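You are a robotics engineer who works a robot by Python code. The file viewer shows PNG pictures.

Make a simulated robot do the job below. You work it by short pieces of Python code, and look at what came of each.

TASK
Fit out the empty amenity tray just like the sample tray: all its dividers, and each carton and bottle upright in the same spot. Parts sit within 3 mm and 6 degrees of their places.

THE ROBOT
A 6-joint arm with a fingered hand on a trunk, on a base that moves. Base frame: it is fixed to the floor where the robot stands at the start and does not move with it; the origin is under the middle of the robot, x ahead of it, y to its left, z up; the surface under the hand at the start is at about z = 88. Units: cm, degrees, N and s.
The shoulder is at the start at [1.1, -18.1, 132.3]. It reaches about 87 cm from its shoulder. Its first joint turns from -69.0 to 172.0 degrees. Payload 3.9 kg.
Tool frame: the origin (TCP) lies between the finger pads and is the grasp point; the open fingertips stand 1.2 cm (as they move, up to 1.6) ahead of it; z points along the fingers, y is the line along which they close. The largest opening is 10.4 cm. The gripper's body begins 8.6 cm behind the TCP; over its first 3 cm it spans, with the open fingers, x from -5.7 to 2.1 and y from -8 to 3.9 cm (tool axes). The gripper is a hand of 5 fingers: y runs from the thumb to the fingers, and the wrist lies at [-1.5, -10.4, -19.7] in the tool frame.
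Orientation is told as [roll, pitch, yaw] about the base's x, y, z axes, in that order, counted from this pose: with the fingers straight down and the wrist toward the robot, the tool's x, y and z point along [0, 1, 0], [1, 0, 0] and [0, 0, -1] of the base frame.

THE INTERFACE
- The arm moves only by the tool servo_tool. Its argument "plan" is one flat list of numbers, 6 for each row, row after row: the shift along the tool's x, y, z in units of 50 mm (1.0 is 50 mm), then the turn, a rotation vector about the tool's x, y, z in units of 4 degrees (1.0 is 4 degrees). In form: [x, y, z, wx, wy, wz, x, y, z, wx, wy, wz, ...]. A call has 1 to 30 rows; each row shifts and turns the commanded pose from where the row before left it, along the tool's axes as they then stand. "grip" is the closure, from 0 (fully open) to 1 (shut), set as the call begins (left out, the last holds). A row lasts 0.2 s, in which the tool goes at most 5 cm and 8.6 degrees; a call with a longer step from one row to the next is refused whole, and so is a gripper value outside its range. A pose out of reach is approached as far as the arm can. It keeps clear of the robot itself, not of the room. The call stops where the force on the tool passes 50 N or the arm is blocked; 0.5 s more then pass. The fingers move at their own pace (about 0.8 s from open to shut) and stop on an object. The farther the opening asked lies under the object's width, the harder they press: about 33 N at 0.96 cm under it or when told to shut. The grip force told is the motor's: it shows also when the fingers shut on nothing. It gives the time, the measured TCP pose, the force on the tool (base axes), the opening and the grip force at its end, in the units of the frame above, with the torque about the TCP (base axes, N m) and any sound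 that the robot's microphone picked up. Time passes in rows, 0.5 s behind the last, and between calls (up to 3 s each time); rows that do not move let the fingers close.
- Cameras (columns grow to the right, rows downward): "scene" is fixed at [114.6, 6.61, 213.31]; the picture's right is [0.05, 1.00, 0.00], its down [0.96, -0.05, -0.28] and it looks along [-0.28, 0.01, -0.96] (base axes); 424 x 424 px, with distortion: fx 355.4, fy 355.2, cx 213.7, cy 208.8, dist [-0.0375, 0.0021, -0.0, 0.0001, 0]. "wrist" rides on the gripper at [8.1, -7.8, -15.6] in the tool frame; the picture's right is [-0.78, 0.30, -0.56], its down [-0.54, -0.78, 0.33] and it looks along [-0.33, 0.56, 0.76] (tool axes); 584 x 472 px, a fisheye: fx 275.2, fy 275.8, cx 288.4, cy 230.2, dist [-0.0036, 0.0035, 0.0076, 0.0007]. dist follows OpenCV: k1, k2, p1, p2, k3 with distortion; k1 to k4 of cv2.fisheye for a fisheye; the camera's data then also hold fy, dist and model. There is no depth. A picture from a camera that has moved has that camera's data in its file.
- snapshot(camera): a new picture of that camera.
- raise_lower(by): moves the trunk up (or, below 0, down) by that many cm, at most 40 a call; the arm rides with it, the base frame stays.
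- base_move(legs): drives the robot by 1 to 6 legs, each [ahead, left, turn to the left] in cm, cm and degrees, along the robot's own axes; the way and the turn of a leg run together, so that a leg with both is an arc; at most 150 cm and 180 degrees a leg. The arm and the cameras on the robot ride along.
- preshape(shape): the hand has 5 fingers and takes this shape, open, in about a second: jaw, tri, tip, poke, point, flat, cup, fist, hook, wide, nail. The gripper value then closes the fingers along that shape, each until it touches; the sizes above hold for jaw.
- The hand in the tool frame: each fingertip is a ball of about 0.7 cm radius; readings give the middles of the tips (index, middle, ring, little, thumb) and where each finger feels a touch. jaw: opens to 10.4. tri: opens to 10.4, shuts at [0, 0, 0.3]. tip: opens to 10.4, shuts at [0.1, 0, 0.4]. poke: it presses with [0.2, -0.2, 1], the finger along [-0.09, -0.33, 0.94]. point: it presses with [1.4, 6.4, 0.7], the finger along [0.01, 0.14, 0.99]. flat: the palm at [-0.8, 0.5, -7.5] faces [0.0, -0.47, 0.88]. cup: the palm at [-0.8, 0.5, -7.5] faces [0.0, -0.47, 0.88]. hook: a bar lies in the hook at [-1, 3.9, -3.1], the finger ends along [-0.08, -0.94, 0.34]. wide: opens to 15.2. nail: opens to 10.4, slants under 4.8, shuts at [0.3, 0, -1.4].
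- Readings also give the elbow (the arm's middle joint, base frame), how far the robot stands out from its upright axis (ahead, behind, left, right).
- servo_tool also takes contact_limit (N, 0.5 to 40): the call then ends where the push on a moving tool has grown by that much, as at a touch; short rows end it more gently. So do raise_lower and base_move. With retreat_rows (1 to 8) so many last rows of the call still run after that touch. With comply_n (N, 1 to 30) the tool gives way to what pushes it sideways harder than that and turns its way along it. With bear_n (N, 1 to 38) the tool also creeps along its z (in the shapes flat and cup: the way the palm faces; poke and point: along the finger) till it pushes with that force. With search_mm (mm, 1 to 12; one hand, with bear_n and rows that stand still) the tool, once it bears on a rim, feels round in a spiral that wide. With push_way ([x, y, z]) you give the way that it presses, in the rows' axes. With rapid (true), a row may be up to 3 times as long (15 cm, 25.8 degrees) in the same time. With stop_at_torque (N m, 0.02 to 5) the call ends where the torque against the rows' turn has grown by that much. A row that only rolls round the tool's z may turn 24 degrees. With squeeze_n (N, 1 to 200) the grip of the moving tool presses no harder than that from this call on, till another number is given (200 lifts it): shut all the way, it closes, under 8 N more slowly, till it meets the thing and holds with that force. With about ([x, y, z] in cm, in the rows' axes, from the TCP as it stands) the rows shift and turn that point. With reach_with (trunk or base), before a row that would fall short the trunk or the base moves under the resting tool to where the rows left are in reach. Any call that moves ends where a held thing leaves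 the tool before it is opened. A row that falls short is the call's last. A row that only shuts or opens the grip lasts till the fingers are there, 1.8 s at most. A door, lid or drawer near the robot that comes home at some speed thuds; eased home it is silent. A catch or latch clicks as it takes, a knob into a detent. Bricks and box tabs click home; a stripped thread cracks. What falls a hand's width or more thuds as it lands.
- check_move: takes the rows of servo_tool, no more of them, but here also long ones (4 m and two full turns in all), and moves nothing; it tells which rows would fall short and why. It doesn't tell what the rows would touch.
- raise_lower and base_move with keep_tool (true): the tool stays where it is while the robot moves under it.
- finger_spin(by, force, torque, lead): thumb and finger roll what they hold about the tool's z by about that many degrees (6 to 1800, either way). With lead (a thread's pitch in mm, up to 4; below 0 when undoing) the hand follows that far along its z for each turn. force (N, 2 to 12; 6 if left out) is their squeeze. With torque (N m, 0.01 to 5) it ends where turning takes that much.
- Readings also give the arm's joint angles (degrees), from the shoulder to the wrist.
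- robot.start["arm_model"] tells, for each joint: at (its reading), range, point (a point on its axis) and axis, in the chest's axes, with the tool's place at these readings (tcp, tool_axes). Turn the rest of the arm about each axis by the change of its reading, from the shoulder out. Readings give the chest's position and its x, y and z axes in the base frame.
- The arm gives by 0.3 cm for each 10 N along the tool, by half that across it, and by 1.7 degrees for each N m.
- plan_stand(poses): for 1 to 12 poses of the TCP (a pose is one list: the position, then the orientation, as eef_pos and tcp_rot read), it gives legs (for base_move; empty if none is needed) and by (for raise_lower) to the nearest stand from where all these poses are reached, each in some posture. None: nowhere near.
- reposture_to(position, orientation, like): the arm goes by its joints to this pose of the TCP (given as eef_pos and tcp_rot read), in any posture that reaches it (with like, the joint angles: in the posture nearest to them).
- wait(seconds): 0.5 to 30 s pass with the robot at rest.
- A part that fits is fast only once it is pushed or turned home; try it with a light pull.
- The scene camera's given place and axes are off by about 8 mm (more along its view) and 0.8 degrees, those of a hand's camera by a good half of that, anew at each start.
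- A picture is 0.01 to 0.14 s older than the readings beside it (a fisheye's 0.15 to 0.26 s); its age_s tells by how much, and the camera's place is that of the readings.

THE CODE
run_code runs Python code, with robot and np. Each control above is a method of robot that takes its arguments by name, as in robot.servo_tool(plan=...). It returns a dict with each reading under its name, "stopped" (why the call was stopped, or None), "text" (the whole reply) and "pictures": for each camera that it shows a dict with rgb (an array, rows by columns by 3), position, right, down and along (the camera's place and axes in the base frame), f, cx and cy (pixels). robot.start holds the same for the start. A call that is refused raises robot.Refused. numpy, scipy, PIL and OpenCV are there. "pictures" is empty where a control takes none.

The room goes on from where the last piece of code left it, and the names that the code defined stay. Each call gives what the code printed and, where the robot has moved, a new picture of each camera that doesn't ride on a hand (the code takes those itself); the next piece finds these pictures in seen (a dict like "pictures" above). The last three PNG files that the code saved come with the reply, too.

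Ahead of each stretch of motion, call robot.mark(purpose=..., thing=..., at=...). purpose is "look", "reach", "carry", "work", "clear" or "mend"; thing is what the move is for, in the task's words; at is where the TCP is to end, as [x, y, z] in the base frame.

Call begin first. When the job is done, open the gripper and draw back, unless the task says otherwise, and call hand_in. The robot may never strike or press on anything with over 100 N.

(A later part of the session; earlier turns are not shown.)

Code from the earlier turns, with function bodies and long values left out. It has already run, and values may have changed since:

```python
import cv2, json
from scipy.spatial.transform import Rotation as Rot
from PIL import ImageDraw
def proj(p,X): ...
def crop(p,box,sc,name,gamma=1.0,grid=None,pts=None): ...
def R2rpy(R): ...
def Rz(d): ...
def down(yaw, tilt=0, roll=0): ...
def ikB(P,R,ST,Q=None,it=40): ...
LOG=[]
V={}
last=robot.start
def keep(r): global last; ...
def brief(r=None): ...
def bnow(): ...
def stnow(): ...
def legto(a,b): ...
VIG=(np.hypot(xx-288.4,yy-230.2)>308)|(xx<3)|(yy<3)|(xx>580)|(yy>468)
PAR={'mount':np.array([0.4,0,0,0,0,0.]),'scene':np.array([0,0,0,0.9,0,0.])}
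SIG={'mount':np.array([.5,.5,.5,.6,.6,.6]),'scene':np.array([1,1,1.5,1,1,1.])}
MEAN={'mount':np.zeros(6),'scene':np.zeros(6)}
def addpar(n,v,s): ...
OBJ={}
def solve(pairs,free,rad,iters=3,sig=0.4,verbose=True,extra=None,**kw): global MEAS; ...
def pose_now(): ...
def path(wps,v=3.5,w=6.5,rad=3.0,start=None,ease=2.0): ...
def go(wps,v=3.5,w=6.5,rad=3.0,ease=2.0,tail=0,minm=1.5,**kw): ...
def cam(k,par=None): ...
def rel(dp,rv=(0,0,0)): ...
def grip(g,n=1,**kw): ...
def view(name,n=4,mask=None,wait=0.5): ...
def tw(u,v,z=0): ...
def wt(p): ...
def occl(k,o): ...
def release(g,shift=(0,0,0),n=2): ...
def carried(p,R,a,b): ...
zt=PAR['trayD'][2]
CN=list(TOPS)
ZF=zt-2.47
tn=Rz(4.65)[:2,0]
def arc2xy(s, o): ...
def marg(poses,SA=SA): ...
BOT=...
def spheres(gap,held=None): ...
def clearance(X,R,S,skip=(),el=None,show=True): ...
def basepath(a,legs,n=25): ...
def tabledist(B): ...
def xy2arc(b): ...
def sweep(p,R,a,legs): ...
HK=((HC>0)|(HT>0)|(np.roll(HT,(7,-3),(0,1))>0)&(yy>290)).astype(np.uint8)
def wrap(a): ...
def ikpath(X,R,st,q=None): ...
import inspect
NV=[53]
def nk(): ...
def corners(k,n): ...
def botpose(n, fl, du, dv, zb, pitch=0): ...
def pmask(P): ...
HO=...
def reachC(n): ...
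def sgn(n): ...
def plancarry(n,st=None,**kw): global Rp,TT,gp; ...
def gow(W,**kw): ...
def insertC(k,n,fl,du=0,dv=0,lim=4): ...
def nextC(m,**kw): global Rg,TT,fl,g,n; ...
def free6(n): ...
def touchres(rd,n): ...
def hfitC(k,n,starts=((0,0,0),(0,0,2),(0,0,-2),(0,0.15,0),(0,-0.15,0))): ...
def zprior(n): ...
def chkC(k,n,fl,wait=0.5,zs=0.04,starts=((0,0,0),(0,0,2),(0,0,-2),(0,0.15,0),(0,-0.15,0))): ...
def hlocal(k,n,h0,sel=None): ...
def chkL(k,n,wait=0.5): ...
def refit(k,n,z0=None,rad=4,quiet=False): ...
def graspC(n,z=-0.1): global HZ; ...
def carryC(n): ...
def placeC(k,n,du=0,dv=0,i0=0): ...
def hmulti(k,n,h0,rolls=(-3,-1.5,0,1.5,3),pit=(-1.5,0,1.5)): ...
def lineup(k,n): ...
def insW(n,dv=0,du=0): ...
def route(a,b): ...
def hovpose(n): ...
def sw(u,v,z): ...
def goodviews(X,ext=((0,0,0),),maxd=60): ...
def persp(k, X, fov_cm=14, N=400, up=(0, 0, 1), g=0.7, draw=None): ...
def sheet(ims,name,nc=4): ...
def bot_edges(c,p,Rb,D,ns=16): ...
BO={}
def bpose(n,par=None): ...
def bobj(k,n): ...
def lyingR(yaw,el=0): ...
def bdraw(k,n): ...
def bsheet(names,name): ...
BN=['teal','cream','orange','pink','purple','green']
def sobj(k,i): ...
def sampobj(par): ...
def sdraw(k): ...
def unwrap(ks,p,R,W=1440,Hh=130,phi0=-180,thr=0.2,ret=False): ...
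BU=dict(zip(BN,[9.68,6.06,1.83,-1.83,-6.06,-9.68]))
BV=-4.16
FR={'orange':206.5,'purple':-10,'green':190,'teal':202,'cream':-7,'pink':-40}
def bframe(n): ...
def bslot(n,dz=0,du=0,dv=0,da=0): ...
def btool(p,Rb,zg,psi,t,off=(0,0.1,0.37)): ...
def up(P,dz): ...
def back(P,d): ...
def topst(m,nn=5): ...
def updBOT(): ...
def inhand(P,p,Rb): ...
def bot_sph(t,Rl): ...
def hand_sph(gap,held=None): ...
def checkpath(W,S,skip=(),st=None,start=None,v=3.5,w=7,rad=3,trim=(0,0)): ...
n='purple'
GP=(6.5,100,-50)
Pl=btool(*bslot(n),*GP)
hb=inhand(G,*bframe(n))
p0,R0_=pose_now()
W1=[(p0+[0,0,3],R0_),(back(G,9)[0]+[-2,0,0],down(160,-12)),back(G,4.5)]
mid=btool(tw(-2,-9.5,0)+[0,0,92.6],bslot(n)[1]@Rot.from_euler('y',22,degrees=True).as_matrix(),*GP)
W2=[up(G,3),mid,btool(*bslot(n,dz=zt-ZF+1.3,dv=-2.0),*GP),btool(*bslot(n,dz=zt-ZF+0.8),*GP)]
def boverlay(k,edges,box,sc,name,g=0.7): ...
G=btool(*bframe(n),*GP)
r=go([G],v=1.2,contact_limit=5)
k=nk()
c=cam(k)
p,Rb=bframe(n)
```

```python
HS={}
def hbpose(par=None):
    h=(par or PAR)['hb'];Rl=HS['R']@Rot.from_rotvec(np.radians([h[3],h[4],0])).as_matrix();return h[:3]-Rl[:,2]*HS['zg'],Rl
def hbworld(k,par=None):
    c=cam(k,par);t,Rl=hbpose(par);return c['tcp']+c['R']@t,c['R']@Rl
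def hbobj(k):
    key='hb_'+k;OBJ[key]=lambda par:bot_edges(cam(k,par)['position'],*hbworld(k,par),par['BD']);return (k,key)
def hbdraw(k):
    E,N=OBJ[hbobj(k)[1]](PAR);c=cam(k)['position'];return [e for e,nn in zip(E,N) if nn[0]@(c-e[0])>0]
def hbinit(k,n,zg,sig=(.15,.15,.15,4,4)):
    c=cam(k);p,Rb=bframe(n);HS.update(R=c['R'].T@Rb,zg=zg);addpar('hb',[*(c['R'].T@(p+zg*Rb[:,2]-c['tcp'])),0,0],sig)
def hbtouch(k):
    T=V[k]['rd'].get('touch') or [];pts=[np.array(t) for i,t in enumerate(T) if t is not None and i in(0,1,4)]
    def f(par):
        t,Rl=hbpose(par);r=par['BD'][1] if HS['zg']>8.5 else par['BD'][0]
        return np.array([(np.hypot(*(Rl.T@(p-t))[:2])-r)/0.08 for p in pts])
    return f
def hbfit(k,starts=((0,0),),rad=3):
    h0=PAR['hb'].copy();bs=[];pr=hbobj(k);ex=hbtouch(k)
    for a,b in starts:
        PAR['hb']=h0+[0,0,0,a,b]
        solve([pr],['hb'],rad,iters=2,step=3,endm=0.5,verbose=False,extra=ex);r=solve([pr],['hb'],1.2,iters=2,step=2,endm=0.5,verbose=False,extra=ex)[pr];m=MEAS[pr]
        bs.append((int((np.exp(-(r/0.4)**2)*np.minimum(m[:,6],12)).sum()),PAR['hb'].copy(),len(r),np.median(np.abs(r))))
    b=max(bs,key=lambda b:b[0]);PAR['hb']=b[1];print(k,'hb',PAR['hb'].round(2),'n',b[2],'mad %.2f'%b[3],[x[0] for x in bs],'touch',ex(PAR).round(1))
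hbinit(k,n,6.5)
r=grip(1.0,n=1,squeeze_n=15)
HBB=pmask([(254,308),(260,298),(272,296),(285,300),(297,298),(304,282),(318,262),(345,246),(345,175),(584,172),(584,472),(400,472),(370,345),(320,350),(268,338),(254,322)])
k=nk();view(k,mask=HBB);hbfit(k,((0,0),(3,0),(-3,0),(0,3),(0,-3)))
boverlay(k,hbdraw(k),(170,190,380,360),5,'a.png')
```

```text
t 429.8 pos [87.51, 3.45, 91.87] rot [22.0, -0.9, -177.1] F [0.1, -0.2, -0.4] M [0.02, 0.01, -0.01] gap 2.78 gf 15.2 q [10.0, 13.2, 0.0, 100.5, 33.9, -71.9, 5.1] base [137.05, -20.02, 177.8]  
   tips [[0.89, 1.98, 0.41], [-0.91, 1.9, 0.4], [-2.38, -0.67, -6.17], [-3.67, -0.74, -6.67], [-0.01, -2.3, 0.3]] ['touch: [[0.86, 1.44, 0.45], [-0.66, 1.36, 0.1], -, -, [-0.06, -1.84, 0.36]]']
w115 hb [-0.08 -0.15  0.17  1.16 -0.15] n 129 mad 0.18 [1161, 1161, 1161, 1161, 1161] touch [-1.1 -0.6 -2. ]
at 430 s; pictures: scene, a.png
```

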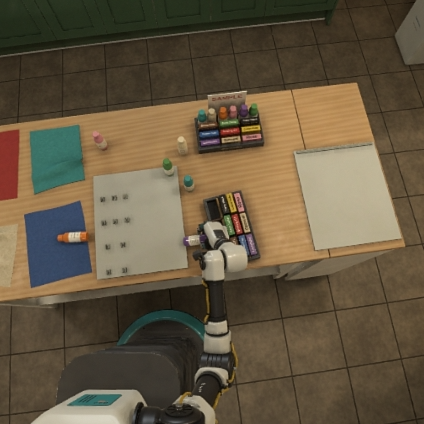

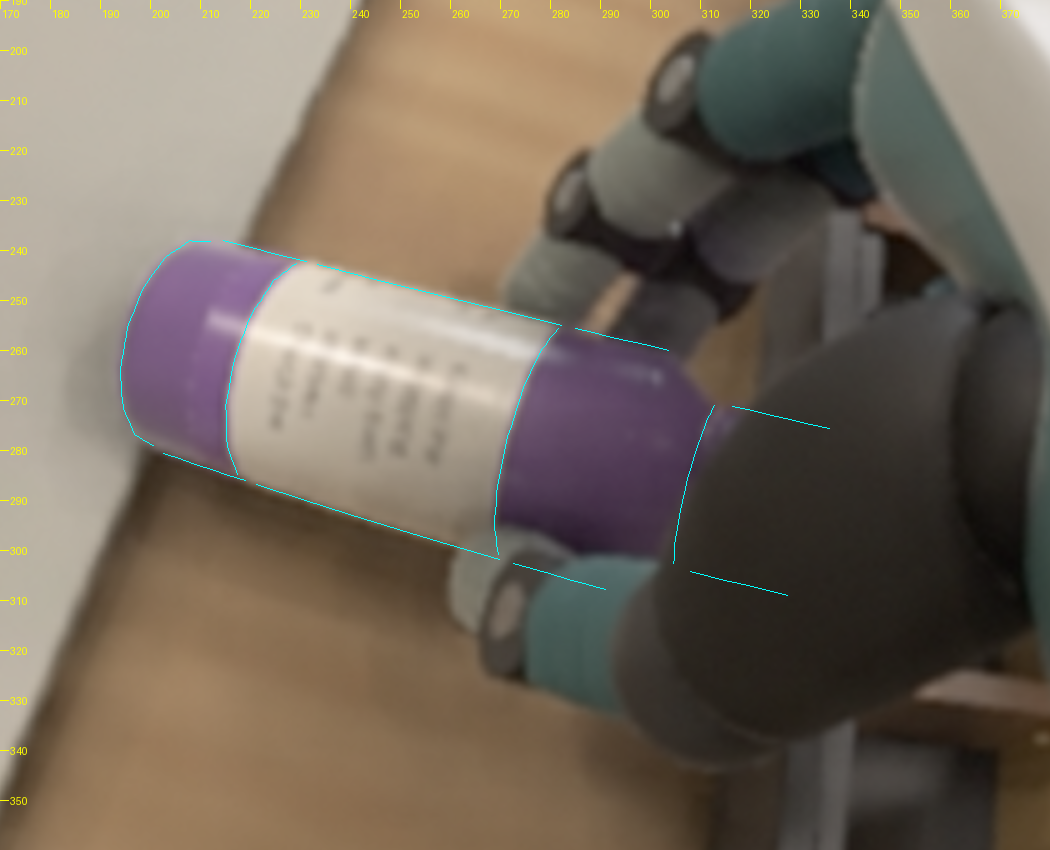

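```python
def hbtouch(k):
    T=V[k]['rd'].get('touch') or [];pts=[np.array(t) for i,t in enumerate(T) if t is not None and i in(0,1,4)]
    def f(par):
        t,Rl=hbpose(par);r=(par['BD'][1] if HS['zg']>8.5 else par['BD'][0])-0.09
        return np.array([(np.hypot(*(Rl.T@(p-t))[:2])-r)/0.08 for p in pts])
    return f
def btoolabs(p,Rb):
    t,Rl=hbpose();Rt=Rb@Rl.T;return p-Rt@t,Rt
def btoolfor(k,p,Rb):
    pt,Rt=btoolabs(p,Rb);c=cam(k);return rel(c['R'].T@(pt-c['tcp']),np.degrees(Rot.from_matrix(c['R'].T@Rt).as_rotvec()))
unwrap([k],*hbworld(k),phi0=0).save('b.png')
mid=btoolabs(tw(-2,-10,0)+[0,0,93.0],bslot(n)[1]@Rot.from_euler('y',22,degrees=True).as_matrix())
W2=[up(pose_now(),3.2),mid,btoolabs(*bslot(n,dz=zt-ZF+1.6,dv=-2.2)),btoolabs(*bslot(n,dz=zt-ZF+1.2,dv=-0.7))]
cl=checkpath(W2,hand_sph(3.4,bot_sph(*hbpose())),('b_purple',),trim=(2,0),v=2.5,w=5)
assert cl>0.75
robot.mark(purpose='carry',thing='purple bottle',at=[float(x) for x in btoolabs(*bslot(n))[0]])
r=go(W2,v=2.5,w=5);assert not r['stopped']
def chkB(k,n,starts=((0,0),(2,0),(-2,0),(0,2),(0,-2)),mask=None,wait=0.5,sig=(.1,.1,.1,3,3)):
    view(k,mask=HBB if mask is None else mask,wait=wait);MEAN['hb']=PAR['hb'].copy();SIG['hb'][:]=sig;hbfit(k,starts,rad=2.5)
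    p,Rb=hbworld(k);c=cam(k);m=np.zeros((472,584),np.uint8);an=np.arange(16)*np.pi/8
    P=np.concatenate([p+z*Rb[:,2]+1.75*(np.cos(an)[:,None]*Rb[:,0]+np.sin(an)[:,None]*Rb[:,1]) for z in(0,4,8,10.3)]);cv2.fillConvexPoly(m,cv2.convexHull(np.round(proj(c,P)).astype(np.int32)),1)
    for b_ in BN:
        p2,R2=bpose(b_)
        if b_!=n and np.abs(wt(p2)[:2]).max()<11 and R2[2,2]>0.9:
            P=np.concatenate([p2+[0,0,z]+r_*np.c_[np.cos(an),np.sin(an),0*an] for z,r_ in((0,1.75),(7.7,1.75),(10.3,1.2))]);cv2.fillConvexPoly(m,cv2.convexHull(np.round(proj(c,P)).astype(np.int32)),1)
    V[k]['occ']=(cv2.dilate(m,np.ones((5,5),np.uint8))>0)|HK|HO
    for m_ in CN: V[k]['occ']|=occl(k,m_)
    SIG['v_'+k][:]=[.15,.15,.1,.1,.1,.3]
    res=solve([(k,'tray'),(k,'E1'),(k,'E2')][:1],['v_'+k],2,iters=3,step=3,endm=1.5,verbose=False);r=res[k,'tray'];print('  view',PAR['v_'+k].round(2),len(r),'mad %.2f'%np.median(np.abs(r)),'F',last.get('mean force'))
    p,Rb=hbworld(k);o=np.array([BU[n],BV,0]);e=np.degrees(Rot.from_matrix(Rz(PAR['tray'][2]).T@Rb@Rz(90).T).as_rotvec())
    print('  base',(wt(p)-o).round(2),'top',(wt(p+10.3*Rb[:,2])-o).round(2),'tilt about u,v / yaw',e.round(1));return wt(p)-o,e
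def edges_of(k,names):
    c=cam(k)['position'];o=[]
    for nm in names:
        E,N=OBJ[nm](PAR);o+=[e for e,nn in zip(E,N) if (nn@(c-e.mean(0))).max()>0]
    return o
k=nk();chkB(k,n);boverlay(k,hbdraw(k)+edges_of(k,['tray','D3','E1','E2']),(100,150,380,380),4.5,'a.png')
```

```text
rows 19 margin 10.0 q2max 14.0 elbow z 104.0
   clear [(1.0, 'tray', 11, 22), (1.5, 'black', 16, 17), (2.4, 'green', 16, 17)]
t 433.6 pos [82.62, 5.61, 99.1] rot [-32.3, -1.5, -158.4] F [-0.1, 0.1, -1.4] M [0.04, -0.01, -0.01] gap 2.78 gf 14.8 q [16.8, -9.4, 0.0, 100.1, -17.4, -68.5, -36.6] base [137.05, -20.02, 177.8]  
   rows 19 margin 10 off [ 3.65 -1.92 -0.17] [-16.99  -3.52   0.1 ]
w116 hb [-0.06 -0.16  0.15  1.49 -2.02] n 131 mad 0.26 [921, 931, 931, 921, 931] touch [-0.5  1.3  0.4]
  view [ 0.03 -0.09 -0.03  0.28 -0.03 -0.07] 373 mad 0.28 F [0.09, -0.13, -0.48]
  base [ 3.19 -5.07 92.69] top [  3.23  -2.35 102.63] tilt about u,v / yaw [-15.3   0.2  -0. ]
at 434 s; pictures: scene, b.png, a.png
```

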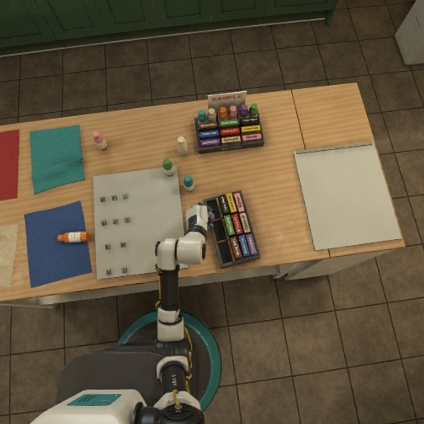

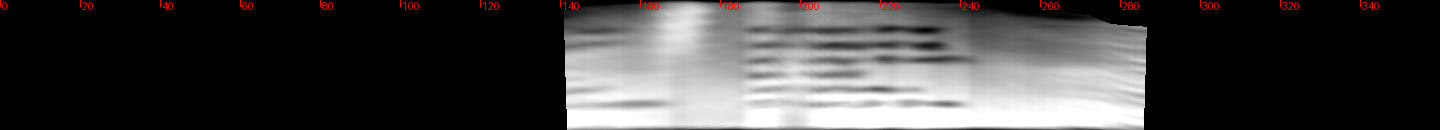

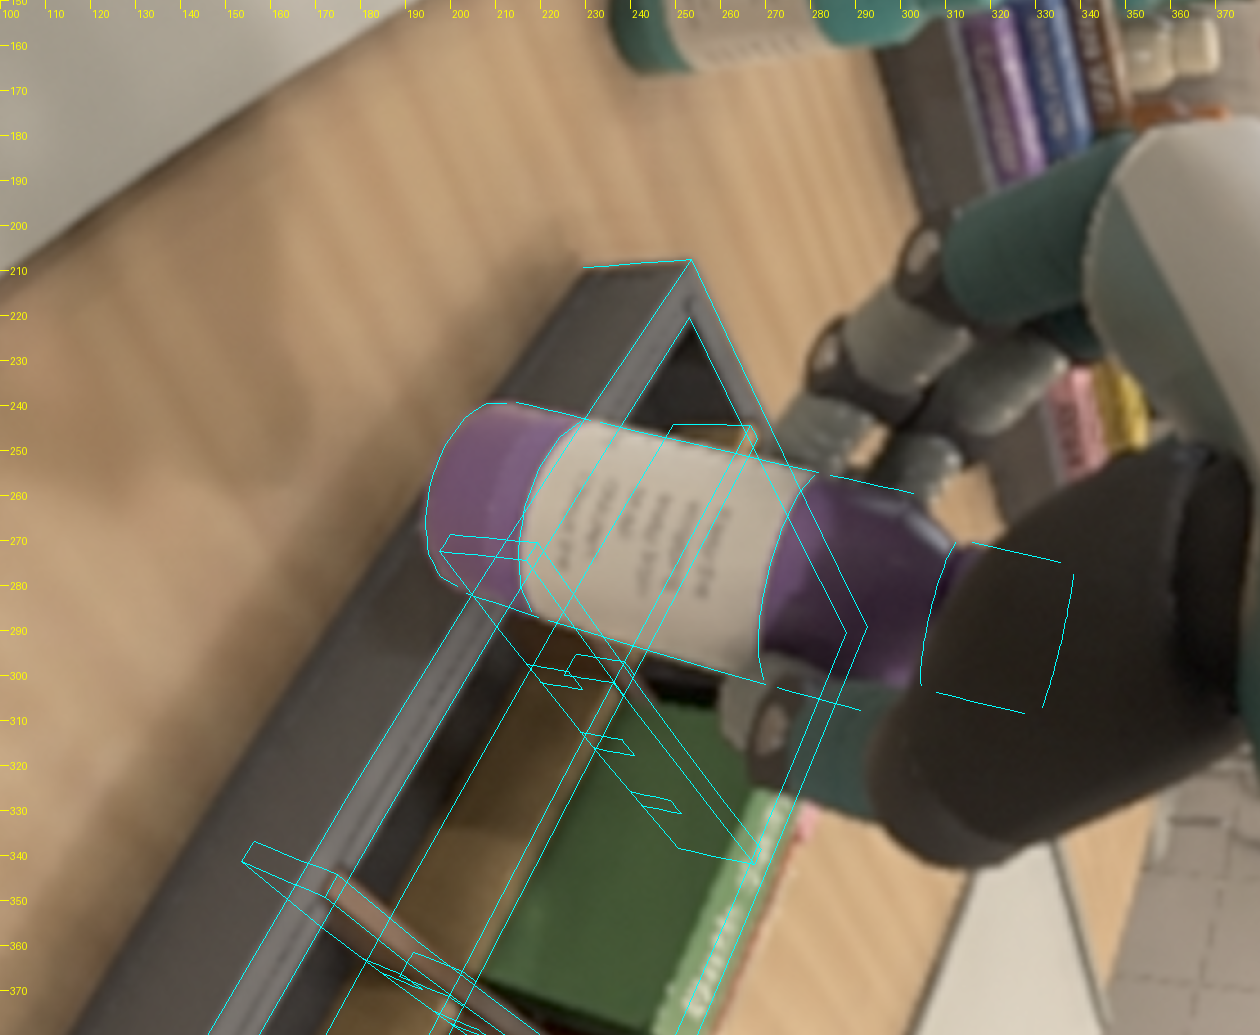

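```python
print(LOG[-2]['text'][:1500])
rows,X,R=path([btoolabs(*bslot(n,dz=zt-ZF+1.2,dv=-0.7)),btoolabs(*bslot(n))],2.5,5)
print(robot.check_move(plan=[float(x) for x in rows.ravel()])['text'])
```

```text
clock: 433.6
eef_pos: [82.62, 5.61, 99.1]
tcp_rot: [-32.3, -1.5, -158.4]
contact_force: [-0.1, 0.1, -1.4]
moment: [0.04, -0.01, -0.01]
finger_gap: 2.78
grasp_force: 14.8
shape: tri
fingertips: [[0.9, 2.05, 0.3], [-0.91, 1.9, 0.4], [-2.53, -0.44, -6.66], [-3.7, -0.59, -6.99], [-0.01, -2.3, 0.3]]
touch: [[0.8, 1.48, 0.56], [-0.68, 1.47, 0.25], -, -, [0.04, -1.81, 0.25]]
joint angles: [16.8, -9.4, 0.0, 100.1, -17.4, -68.5, -36.6]
elbow: [123.85, -6.64, 104.73]
out of reach, approached as far as the arm can: row 15 (row 15: the arm would meet the robot's body; short by 1.0 cm and 5.0 degrees)
joints allow a turn about the tool's z of: [0.0, -100.0]
trunk travel left (down, up): [-45.3, 0.4]
robot x, y, heading: [137.05, -20.02, 177.8]
stands out: [60.2, 31.7, 28.4, 28.4]
chest position: [139.61, -19.68, 134.96]
chest axes: [[-0.9993, 0.0374, -0.0011], [-0.0374, -0.9993, 0.0016], [-0.001, 0.0017, 1.0]]
would fall short: row 2, 3, 4 (row 2: the arm would meet the robot's body; short by 0.9 cm and 3.0 degrees; another posture of the arm reaches the last pose; with reach_with the robot looks for a place from which the rows are in reach)
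fingertips at the last pose, as now bent (base frame): [[77.2, 7.1, 94.7], [76.8, 8.4, 96.0], [80.3, 5.4, 102.0], [80.2, 5.9, 103.1], [80.9, 9.3, 95.5]]
at 434 s; pictures: scene
```

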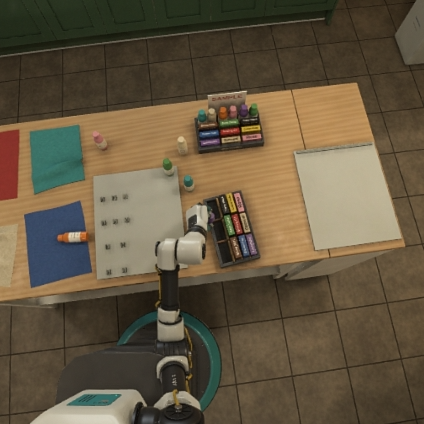

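```python
_ikB=ikB
def ikB(P,R,ST,Q=None,it=40):
    Q,mg,el=_ikB(P,R,ST,Q,it);return Q,np.minimum(mg,Q[:,1]+9+0.6*np.clip(Q[:,0]-20,0,None)),el
Pl=btoolabs(*bslot(n));poses=[pose_now(),Pl,up(Pl,4),back(Pl,6)]
b0=bnow()
for dy in(6,8,10,12):
    for dh in(0,4,8):
        st=np.r_[b0[:2]+Rz(b0[2])[:2,:2]@[0,dy],b0[2]+dh,2.8];print(dy,dh,st[:3].round(1),[int(ikB(p,R,st)[1][0]) for p,R in poses],tabledist(st[None,:3]).round(1))
```

```text
Traceback (most recent call last):
  File "code168", line 9, in <module>
    st=np.r_[b0[:2]+Rz(b0[2])[:2,:2]@[0,dy],b0[2]+dh,2.8];print(dy,dh,st[:3].round(1),[int(ikB(p,R,st)[1][0]) for p,R in poses],tabledist(st[None,:3]).round(1))
                                                                                                                                ~~~~~~~~~^^^^^^^^^^^^^
  File "code86", line 33, in tabledist
    l=(B[:,:2]-CORN)@np.c_[tn,ts];return np.where((l>0).all(1),np.linalg.norm(l,axis=1),l.max(1))
                     ~~~~~^^^^^^^
ValueError: all the input array dimensions except for the concatenation axis must match exactly, but along dimension 0, the array at index 0 has size 2 and the array at index 1 has size 4
at 434 s; pictures: none, as the robot has not moved
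```

```python
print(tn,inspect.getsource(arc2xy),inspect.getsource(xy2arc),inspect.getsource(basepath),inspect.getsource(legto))
ts=np.array([-tn[1],tn[0]]);print(ts,tabledist(np.array([[137.05,-20.02,0],[92.98,107.92,0],[125.5,79,0]])))
for dy in(6,8,10,12):
    for dh in(0,4,8):
        st=np.r_[b0[:2]+Rz(b0[2])[:2,:2]@[0,dy],b0[2]+dh,2.8];print(dy,dh,st[:3].round(1),[int(ikB(p,R,st)[1][0]) for p,R in poses],tabledist(st[None,:3]).round(1))
```

```text
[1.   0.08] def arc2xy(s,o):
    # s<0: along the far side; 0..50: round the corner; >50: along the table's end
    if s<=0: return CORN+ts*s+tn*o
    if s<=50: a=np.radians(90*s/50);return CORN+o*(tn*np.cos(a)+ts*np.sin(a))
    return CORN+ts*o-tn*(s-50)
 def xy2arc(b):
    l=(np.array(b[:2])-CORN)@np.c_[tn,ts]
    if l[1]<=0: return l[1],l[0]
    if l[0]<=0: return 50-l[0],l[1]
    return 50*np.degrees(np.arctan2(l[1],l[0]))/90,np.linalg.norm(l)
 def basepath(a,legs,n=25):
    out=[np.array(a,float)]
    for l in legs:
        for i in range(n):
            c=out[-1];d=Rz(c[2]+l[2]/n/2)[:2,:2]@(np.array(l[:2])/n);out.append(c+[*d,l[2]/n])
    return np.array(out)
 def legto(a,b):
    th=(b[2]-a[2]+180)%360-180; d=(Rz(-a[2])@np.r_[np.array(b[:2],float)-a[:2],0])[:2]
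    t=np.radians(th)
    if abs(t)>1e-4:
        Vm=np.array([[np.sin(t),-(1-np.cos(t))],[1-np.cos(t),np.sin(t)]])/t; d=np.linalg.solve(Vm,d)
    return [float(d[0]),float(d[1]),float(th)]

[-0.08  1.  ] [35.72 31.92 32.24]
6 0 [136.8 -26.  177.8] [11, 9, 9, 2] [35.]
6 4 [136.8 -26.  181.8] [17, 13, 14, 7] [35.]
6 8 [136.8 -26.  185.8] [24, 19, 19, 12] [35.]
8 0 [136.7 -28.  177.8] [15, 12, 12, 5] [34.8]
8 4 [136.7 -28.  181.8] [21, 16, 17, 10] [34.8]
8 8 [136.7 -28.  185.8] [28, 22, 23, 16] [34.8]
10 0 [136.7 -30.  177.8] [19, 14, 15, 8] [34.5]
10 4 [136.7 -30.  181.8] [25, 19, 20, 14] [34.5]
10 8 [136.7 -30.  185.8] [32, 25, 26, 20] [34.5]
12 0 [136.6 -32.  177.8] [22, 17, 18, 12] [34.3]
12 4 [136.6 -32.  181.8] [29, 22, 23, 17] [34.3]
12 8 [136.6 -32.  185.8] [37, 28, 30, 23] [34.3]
at 434 s; pictures: none, as the robot has not moved
```

```python
r=keep(robot.base_move(legs=[[0.5,8,8]],keep_tool=True));brief();assert not r['stopped']
W2=[btoolabs(*bslot(n,dz=zt-ZF+1.5,dv=-2.0)),btoolabs(*bslot(n,dz=zt-ZF+0.9,dv=-0.1))]
cl=checkpath(W2,hand_sph(3.4,bot_sph(*hbpose())),('b_purple',),v=2,w=5);assert cl>0.5
r=go(W2,v=2,w=5);assert not r['stopped']
k=nk();chkB(k,n);boverlay(k,hbdraw(k)+edges_of(k,['tray','D3','E1','E2']),(130,170,340,350),6,'a.png')
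```

```text
t 436.5 pos [82.84, 5.86, 98.97] rot [-32.1, -1.9, -158.3] F [0.2, -0.5, -0.5] M [-0.01, 0.02, 0.03] gap 2.78 gf 14.5 q [8.2, 18.7, 0.0, 107.3, 0.9, -69.4, -21.2] base [136.37, -27.68, -174.1]  
   rows 7 margin 20.0 q2max 19.0 elbow z 104.0
   clear [(0.7, 'tray', 0, 22), (0.9, 'black', 6, 17), (2.0, 'green', 6, 17)]
t 438.4 pos [78.63, 8.12, 99.06] rot [-47.6, 1.5, -158.4] F [-0.1, -0.2, -0.9] M [0.0, 0.02, -0.01] gap 2.78 gf 15.1 q [13.6, 12.6, 0.0, 94.7, -16.5, -59.3, -28.6] base [136.37, -27.68, -174.1]  
   rows 7 margin 20 off [-0.2  -0.02  0.09] [0.11 0.02 0.07]
w117 hb [-0.07 -0.14  0.15  1.48 -2.64] n 129 mad 0.30 [842, 842, 842, 842, 842] touch [2.  0.8 1. ]
  view [ 0.08 -0.02 -0.05 -0.26  0.05 -0.05] 359 mad 0.17 F [-0.17, 0.15, -1.02]
  base [-0.11 -0.05 92.47] top [ -0.09  -0.12 102.77] tilt about u,v / yaw [0.4 0.1 0. ]
at 439 s; pictures: scene, a.png
```

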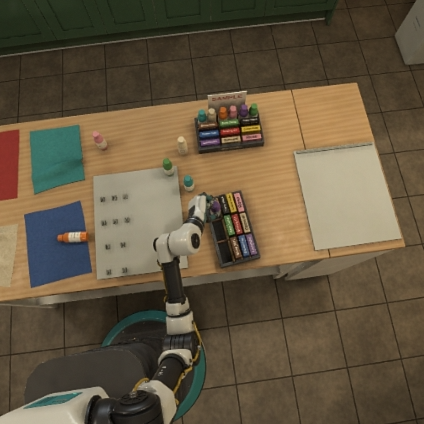

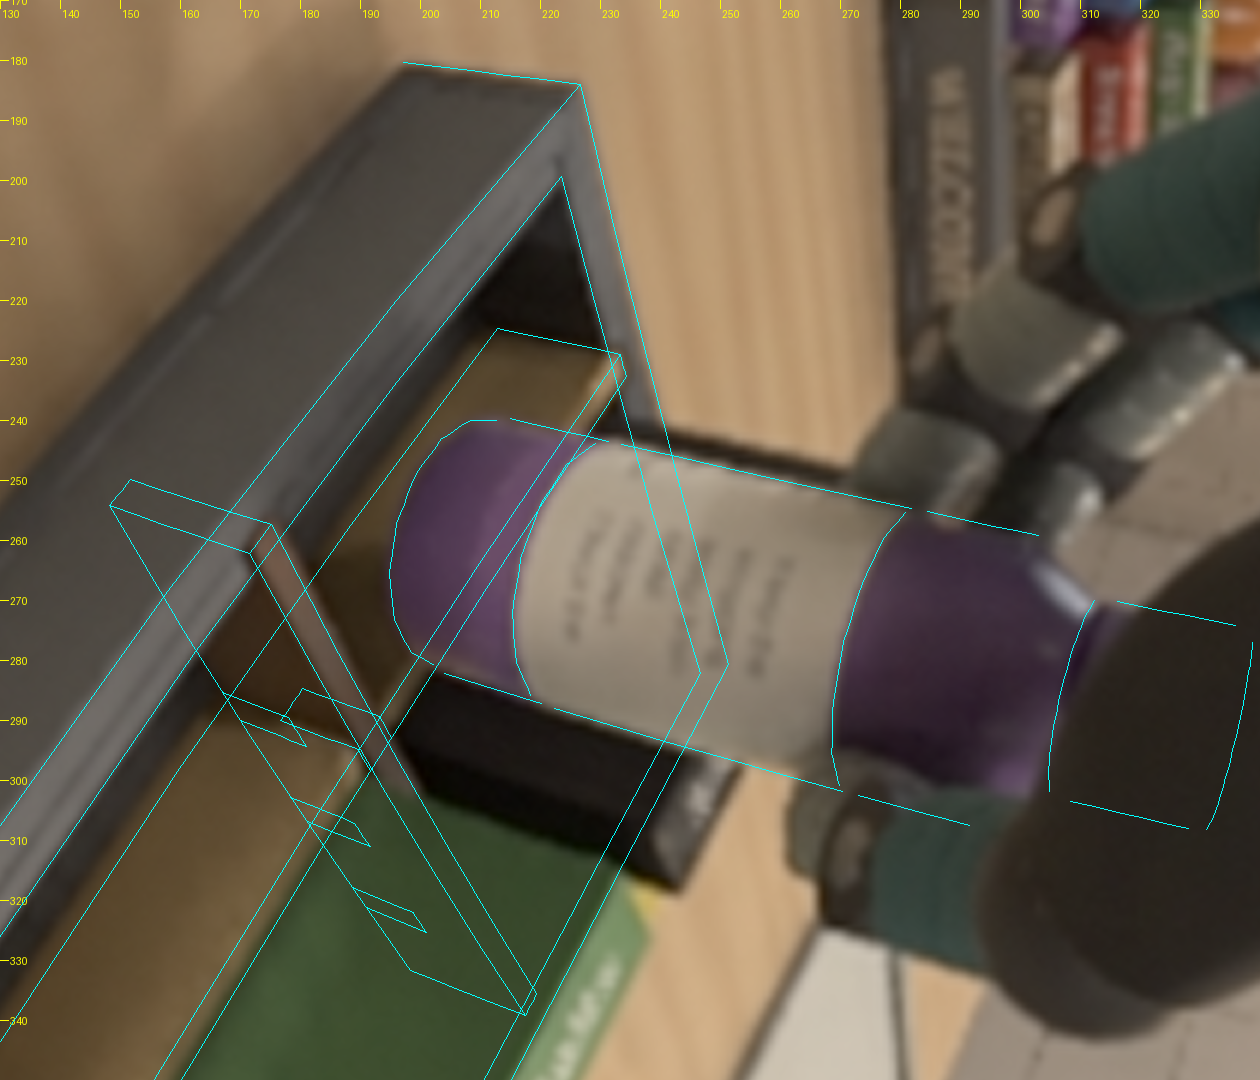

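```python
def insB(k,n,steps,lim=3):
    return gow([btoolfor(k,*bslot(n,dz=z-ZF,du=a,dv=b)) for a,b,z in steps],contact_limit=lim)
r=insB(k,n,[(-0.25,0,zt+0.5),(-0.25,0,zt+0.2),(-0.25,0,zt-0.1),(-0.22,0,zt-0.5),(-0.1,0,zt-1.0),(0.02,0,zt-1.5),(0.03,0,zt-2.0),(0.03,0,ZF+0.05)])
k=nk();chkB(k,n);boverlay(k,hbdraw(k)+edges_of(k,['tray','D3','E1','E2']),(130,170,340,350),6,'a.png')
```

```text
t 441.5 pos [78.83, 8.39, 95.86] rot [-47.0, 1.4, -158.4] F [-0.8, 0.0, -0.9] M [-0.02, -0.02, 0.0] gap 2.78 gf 14.8 q [12.0, 12.4, 0.0, 90.4, -17.7, -54.0, -26.1] base [136.37, -27.68, -174.1]  
   margin 22 off [0.05 0.1  0.16]
w118 hb [-0.18 -0.13  0.14  1.62 -3.68] n 90 mad 0.28 [582, 582, 582, 582, 582] touch [ 1.2  0.9 -0.2]
  view [ 0.04 -0.05 -0.08 -0.    0.01 -0.09] 298 mad 0.16 F [0.06, -0.03, -0.88]
  base [ 0.    0.25 89.26] top [ 0.02  0.02 99.55] tilt about u,v / yaw [ 1.3  0.1 -0. ]
at 442 s; pictures: scene, a.png
```

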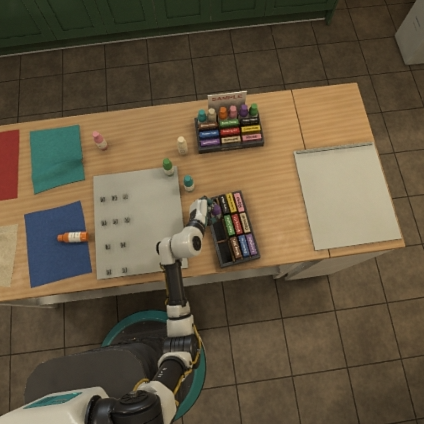

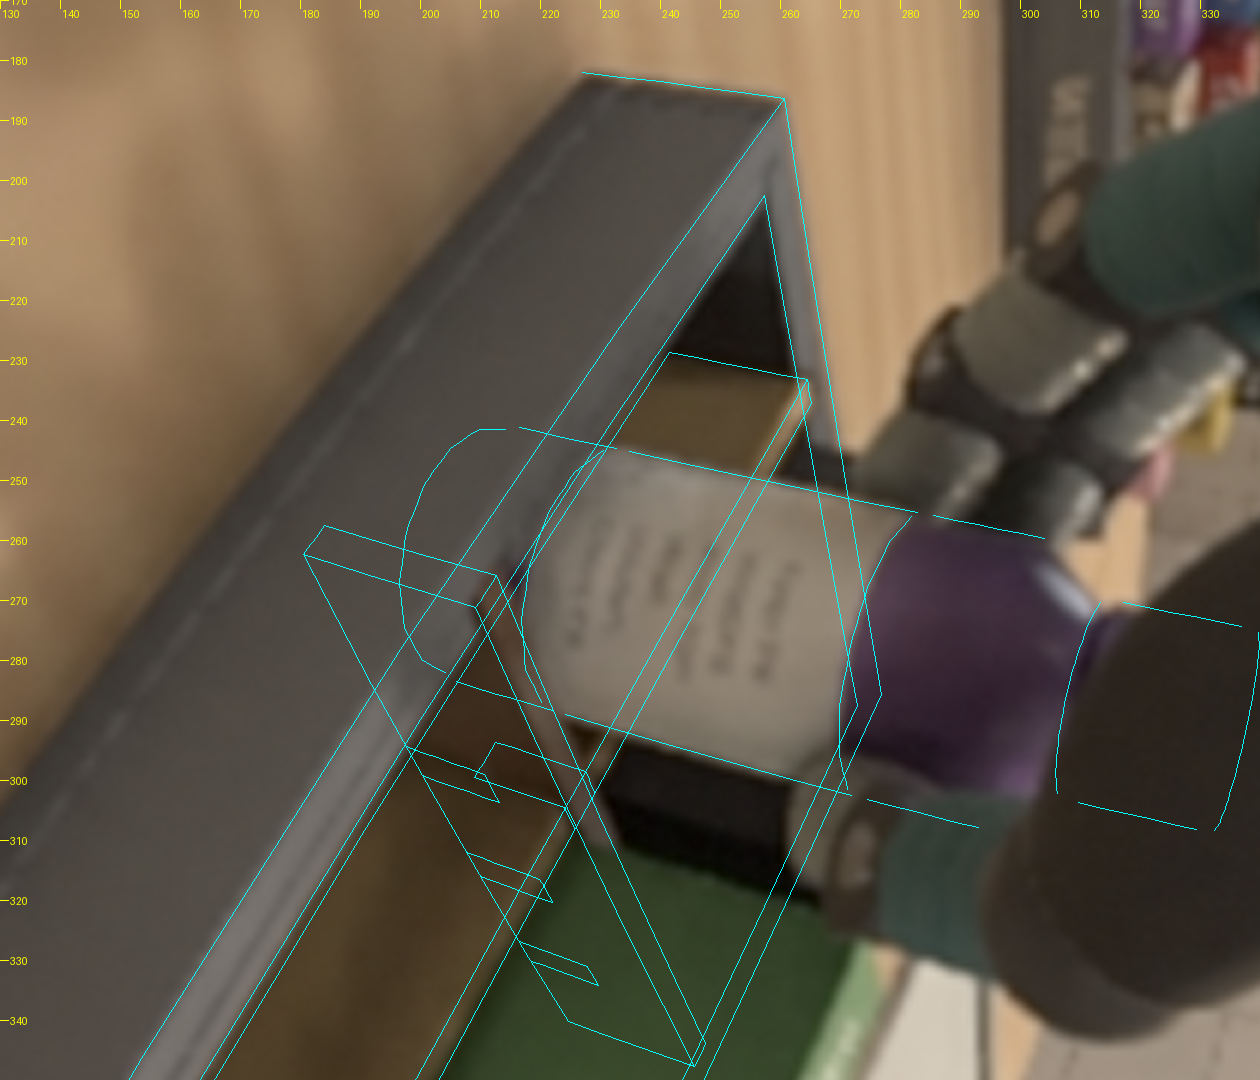

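```python
PAR['hb']=np.array([-0.07,-0.14,0.15,1.5,-2.7]);p,Rb=hbworld(k);print(wt(p)-[BU[n],BV,0])
P0=pose_now();dd=Rz(PAR['tray'][2])@[0.0,-0.04,0]
r=gow([(P0[0]+dd+[0,0,-0.15],P0[1]),(P0[0]+dd+[0,0,-0.28],P0[1])],contact_limit=2)
r=keep(robot.wait(seconds=0.5));print(r['mean force'],r['eef_pos'])
```

```text
[ 0.03  0.07 89.17]
t 443.1 pos [78.87, 8.25, 95.76] rot [-47.0, 1.5, -158.4] F [0.1, -1.4, 0.7] M [-0.02, 0.03, -0.02] gap 2.71 gf 14.9 q [12.0, 12.2, 0.0, 90.3, -18.0, -53.8, -26.0] base [136.37, -27.68, -174.1] STOP stopped in row 2: the force on the tool changed by as much as was asked; the commanded pose now lies on the row's line, as far along as the tool got
   margin 22 off [ 0.04 -0.05  0.24]
[-0.64, -0.21, 0.48] [78.87, 8.25, 95.76]
at 444 s; pictures: scene
```

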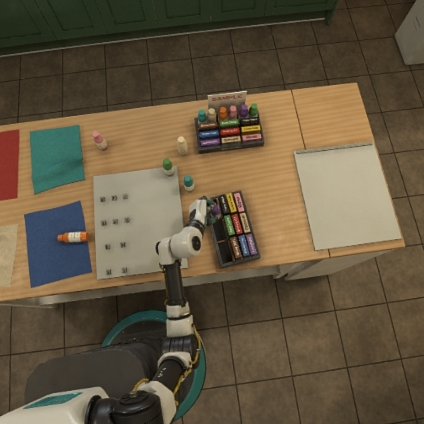

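```python
robot.mark(purpose='clear',thing='purple bottle',at=[float(x) for x in back(pose_now(),6)[0]])
release(0.48)
def bplaced(n):
    p,R=bslot(n);BO[n]=np.eye(3);FR[n]=PAR['tray'][2]+90;addpar('b_'+n,[*p,0,0],[.3,.3,.05,.5,.5]);updBOT()
bplaced(n);HO2=V['w113']['mask']
k=nk();view(k,mask=HO2)
SIG['v_'+k][:]=[.15,.15,.1,.1,.1,.3];V[k]['occ']=V['w118']['occ'];solve([(k,'tray')],['v_'+k],2,step=3,endm=1.5);V[k].pop('occ')
solve([bobj(k,n)],['b_'+n],2.5,step=3,endm=0.5,sel=[0,1,2,3]+list(range(40,56)));print(wt(PAR['b_'+n][:3])-[BU[n],BV,0])
boverlay(k,bdraw(k,n)+edges_of(k,['tray']),(130,170,340,350),6,'a.png')
n='orange'
SA2=np.array([[*arc2xy(s,o),h,2.8] for s in np.arange(-176,-60,4) for o in(32,36,42,48) for h in np.arange(160,250,6)])
for t in(38,42,46):
    GP=(9.4,63.5,t);G=btool(*bframe(n),*GP);Pl=btool(*bslot(n),*GP);Up=btool(bpose(n)[0]+[0,0,3],bslot(n)[1],*GP)
    m1=marg([G,back(G,4),up(G,5),Up],SA2);m2=marg([Pl,up(Pl,4),back(Pl,4)],SA2);bs=[]
    for i in np.where(m1>14)[0]:
        j=np.where(m2>14)[0];c_=np.linalg.norm(SA2[j,:2]-SA2[i,:2],axis=1)+0.6*np.abs(SA2[j,2]-SA2[i,2]);jj=j[c_.argmin()]
        bs.append((c_.min()+np.linalg.norm(SA2[i,:2]-bnow()[:2])+0.6*abs(wrap(SA2[i,2]-bnow()[2])),i,jj))
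    bs.sort()
    for c_,i,j in bs[:2]: print(t,int(c_),SA2[i].round(),int(m1[i]),SA2[j].round(),int(m2[j]))
```

```text
t 445.3 pos [78.87, 8.25, 95.75] rot [-47.2, 1.5, -158.4] F [0.4, 0.3, 1.6] M [0.01, 0.01, 0.02] gap 5.38 gf 0.0 q [12.0, 12.1, 0.0, 90.3, -18.0, -53.9, -26.0] base [136.37, -27.68, -174.1]  
   touch None
n 239 mad px 0.53
n 58 mad px 0.23
  b_purple [79.09  8.47 89.11 -0.27 -0.06] +- [0.08 0.07 0.03 0.38 0.38]
[ 0.19 -0.01 89.11]
38 80 [153. -60. 208.   3.] 15 [151. -36. 196.   3.] 18
38 91 [148. -80. 184.   3.] 15 [139. -45. 184.   3.] 17
42 72 [152. -56. 208.   3.] 14 [151. -36. 196.   3.] 18
42 80 [153. -60. 208.   3.] 15 [151. -36. 196.   3.] 18
46 76 [152. -56. 208.   3.] 19 [150. -32. 196.   3.] 17
46 77 [153. -60. 202.   3.] 15 [150. -32. 196.   3.] 17
at 446 s; pictures: scene, a.png
```

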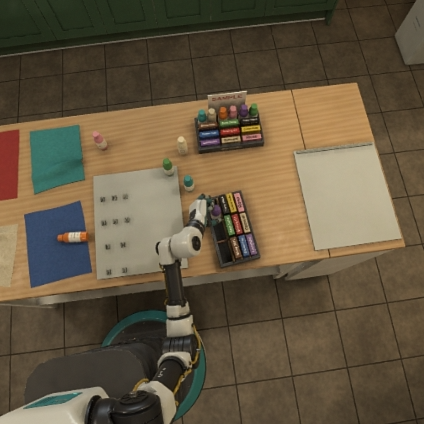

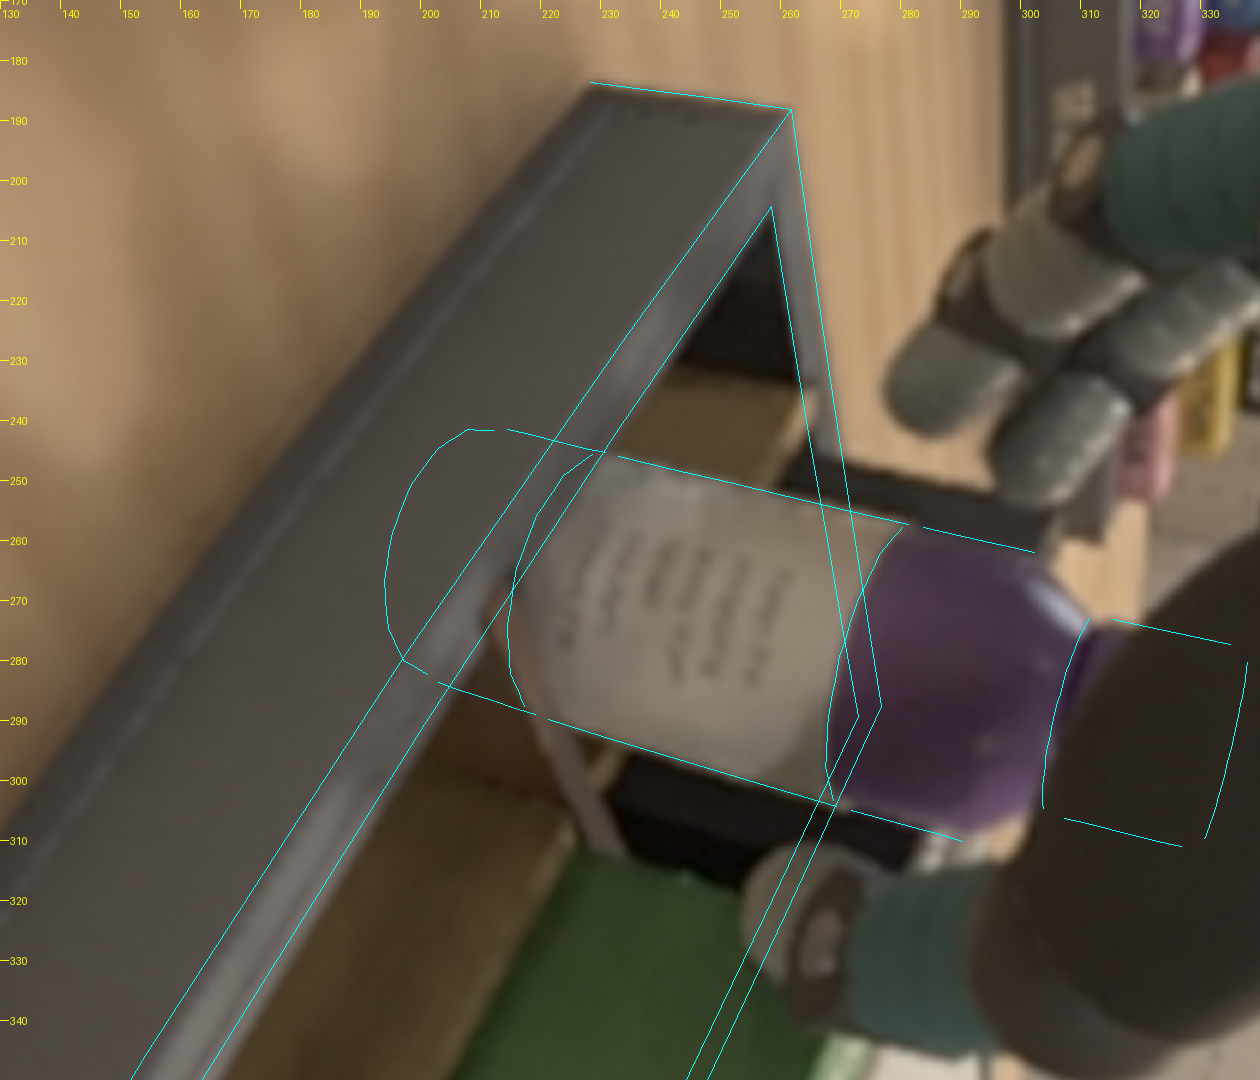

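```python
GP=(9.4,63.5,45);G=btool(*bframe(n),*GP);stP=np.array([152.5,-58,208,2.8]);stQ=np.array([150,-32,196,2.8])
def checkdrive(P,a,b,S,skip=()):
    legs=route(a,b);Xs,Rs_,B=sweep(P[0],P[1],a[:3],legs);Q,mg,el=ikpath(P[0][None],P[1][None],a);els=np.array([carried(el[0],np.eye(3),a,b_)[0] for b_ in B])
    print('   legs',np.round(legs).tolist(),'table',tabledist(B).min().round(1));clearance(Xs,Rs_,S,skip,els);return carried(P[0],P[1],a,b)
P0=pose_now();S=hand_sph(5)
W1=[back(P0,5),(back(P0,8)[0]+[0,-2,0],P0[1])]
checkpath(W1,S,('b_purple',))
Pa=checkdrive(W1[-1],stnow(),stP,S);print(Pa[0],R2rpy(Pa[1]))
W2=[up(back(G,5.5),1.5),back(G,3.5)]
checkpath(W2,hand_sph(4.2),st=stP,start=Pa)
checkpath([G],hand_sph(4.2),('b_orange',),st=stP,start=W2[-1],v=1)
print(G[0],R2rpy(G[1]))
```

```text
rows 5 margin 9.0 q2max 12.0 elbow z 103.0
   clear [(1.8, 'green', 0, 9), (2.3, 'black', 0, 9), (3.0, 'tray', 0, 0)]
   legs [[-7.0, 34.0, 22.0]] table 34.4
   clear [(5.3, 'b_purple', 0, 9), (7.8, 'b_orange', 17, 0), (8.1, 'b_teal', 0, 2)]
[ 90.44 -52.56 101.16] [ -47.18    1.51 -136.31]
   rows 10 margin 8.0 q2max 1.0 elbow z 104.0
   clear [(1.2, 'b_orange', 9, 1), (2.5, 'table', 9, 0), (33.2, 'b_pink', 9, 3)]
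   rows 6 margin 20.0 q2max 4.0 elbow z 109.0
   clear [(0.1, 'table', 5, 0), (32.1, 'b_pink', 5, 3), (40.9, 'b_green', 5, 1)]
[ 84.31 -47.18  90.03] [ -45.62    0.   -179.59]
at 446 s; pictures: none, as the robot has not moved
```

```python
def gochk(W,v=3.5,w=7,rad=3.0,ease=2.0,**kw):
    rows,X,R=path(W,v,w,rad,ease=ease);t=robot.check_move(plan=[float(x) for x in rows[:30].ravel()])['text']
    if 'would fall short' in t: print(t[:400]);raise RuntimeError('short')
    r=go(W,v=v,w=w,rad=rad,ease=ease,**kw)
    if r['stopped'] or 'out of reach' in r['text']: print(r['text'][-700:]);raise RuntimeError('stopped')
    return r
def dodrive(st):
    r=keep(robot.base_move(legs=route(bnow(),st)));brief();assert not r['stopped']
gochk(W1,v=2.5)
robot.mark(purpose='reach',thing='orange bottle',at=[float(x) for x in G[0]])
dodrive(stP)
gochk(W2,v=3,grip=0.58)
k=nk();view(k,mask=HO)
boverlay(k,bdraw(k,n)+bdraw(k,'pink'),(0,0,584,472),2,'b.png');boverlay(k,bdraw(k,n),(180,200,400,380),5,'a.png')
```

```text
t 447.5 pos [80.96, 0.82, 101.23] rot [-47.2, 1.5, -158.4] F [-0.6, 0.3, 0.1] M [-0.01, -0.02, 0.02] gap 5.38 gf 0.0 q [13.1, -0.4, 0.0, 101.9, -26.9, -65.0, -33.1] base [136.37, -27.68, -174.1]  
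   rows 6 margin 9 off [0.04 0.11 0.07] [0.01 0.02 0.01]
t 450.5 pos [90.43, -53.05, 101.09] rot [-47.2, 1.5, -136.1] F [0.2, -0.2, 0.2] M [0.03, -0.01, 0.0] gap 5.38 gf 0.1 q [13.1, -0.5, 0.0, 101.9, -26.9, -65.0, -33.2] base [152.28, -58.1, -151.9]  
t 452.8 pos [84.26, -49.4, 92.45] rot [-45.8, 0.1, -179.8] F [-0.2, -0.2, -0.3] M [0.02, -0.02, -0.03] gap 4.42 gf 0.1 q [35.7, 1.5, 0.0, 45.9, -55.8, -69.0, 26.4] base [152.28, -58.1, -151.9]  
   rows 10 margin 7 off [-0.07  0.28 -0.03] [ 0.18 -0.1  -0.21]
at 453 s; pictures: scene, b.png, a.png
```

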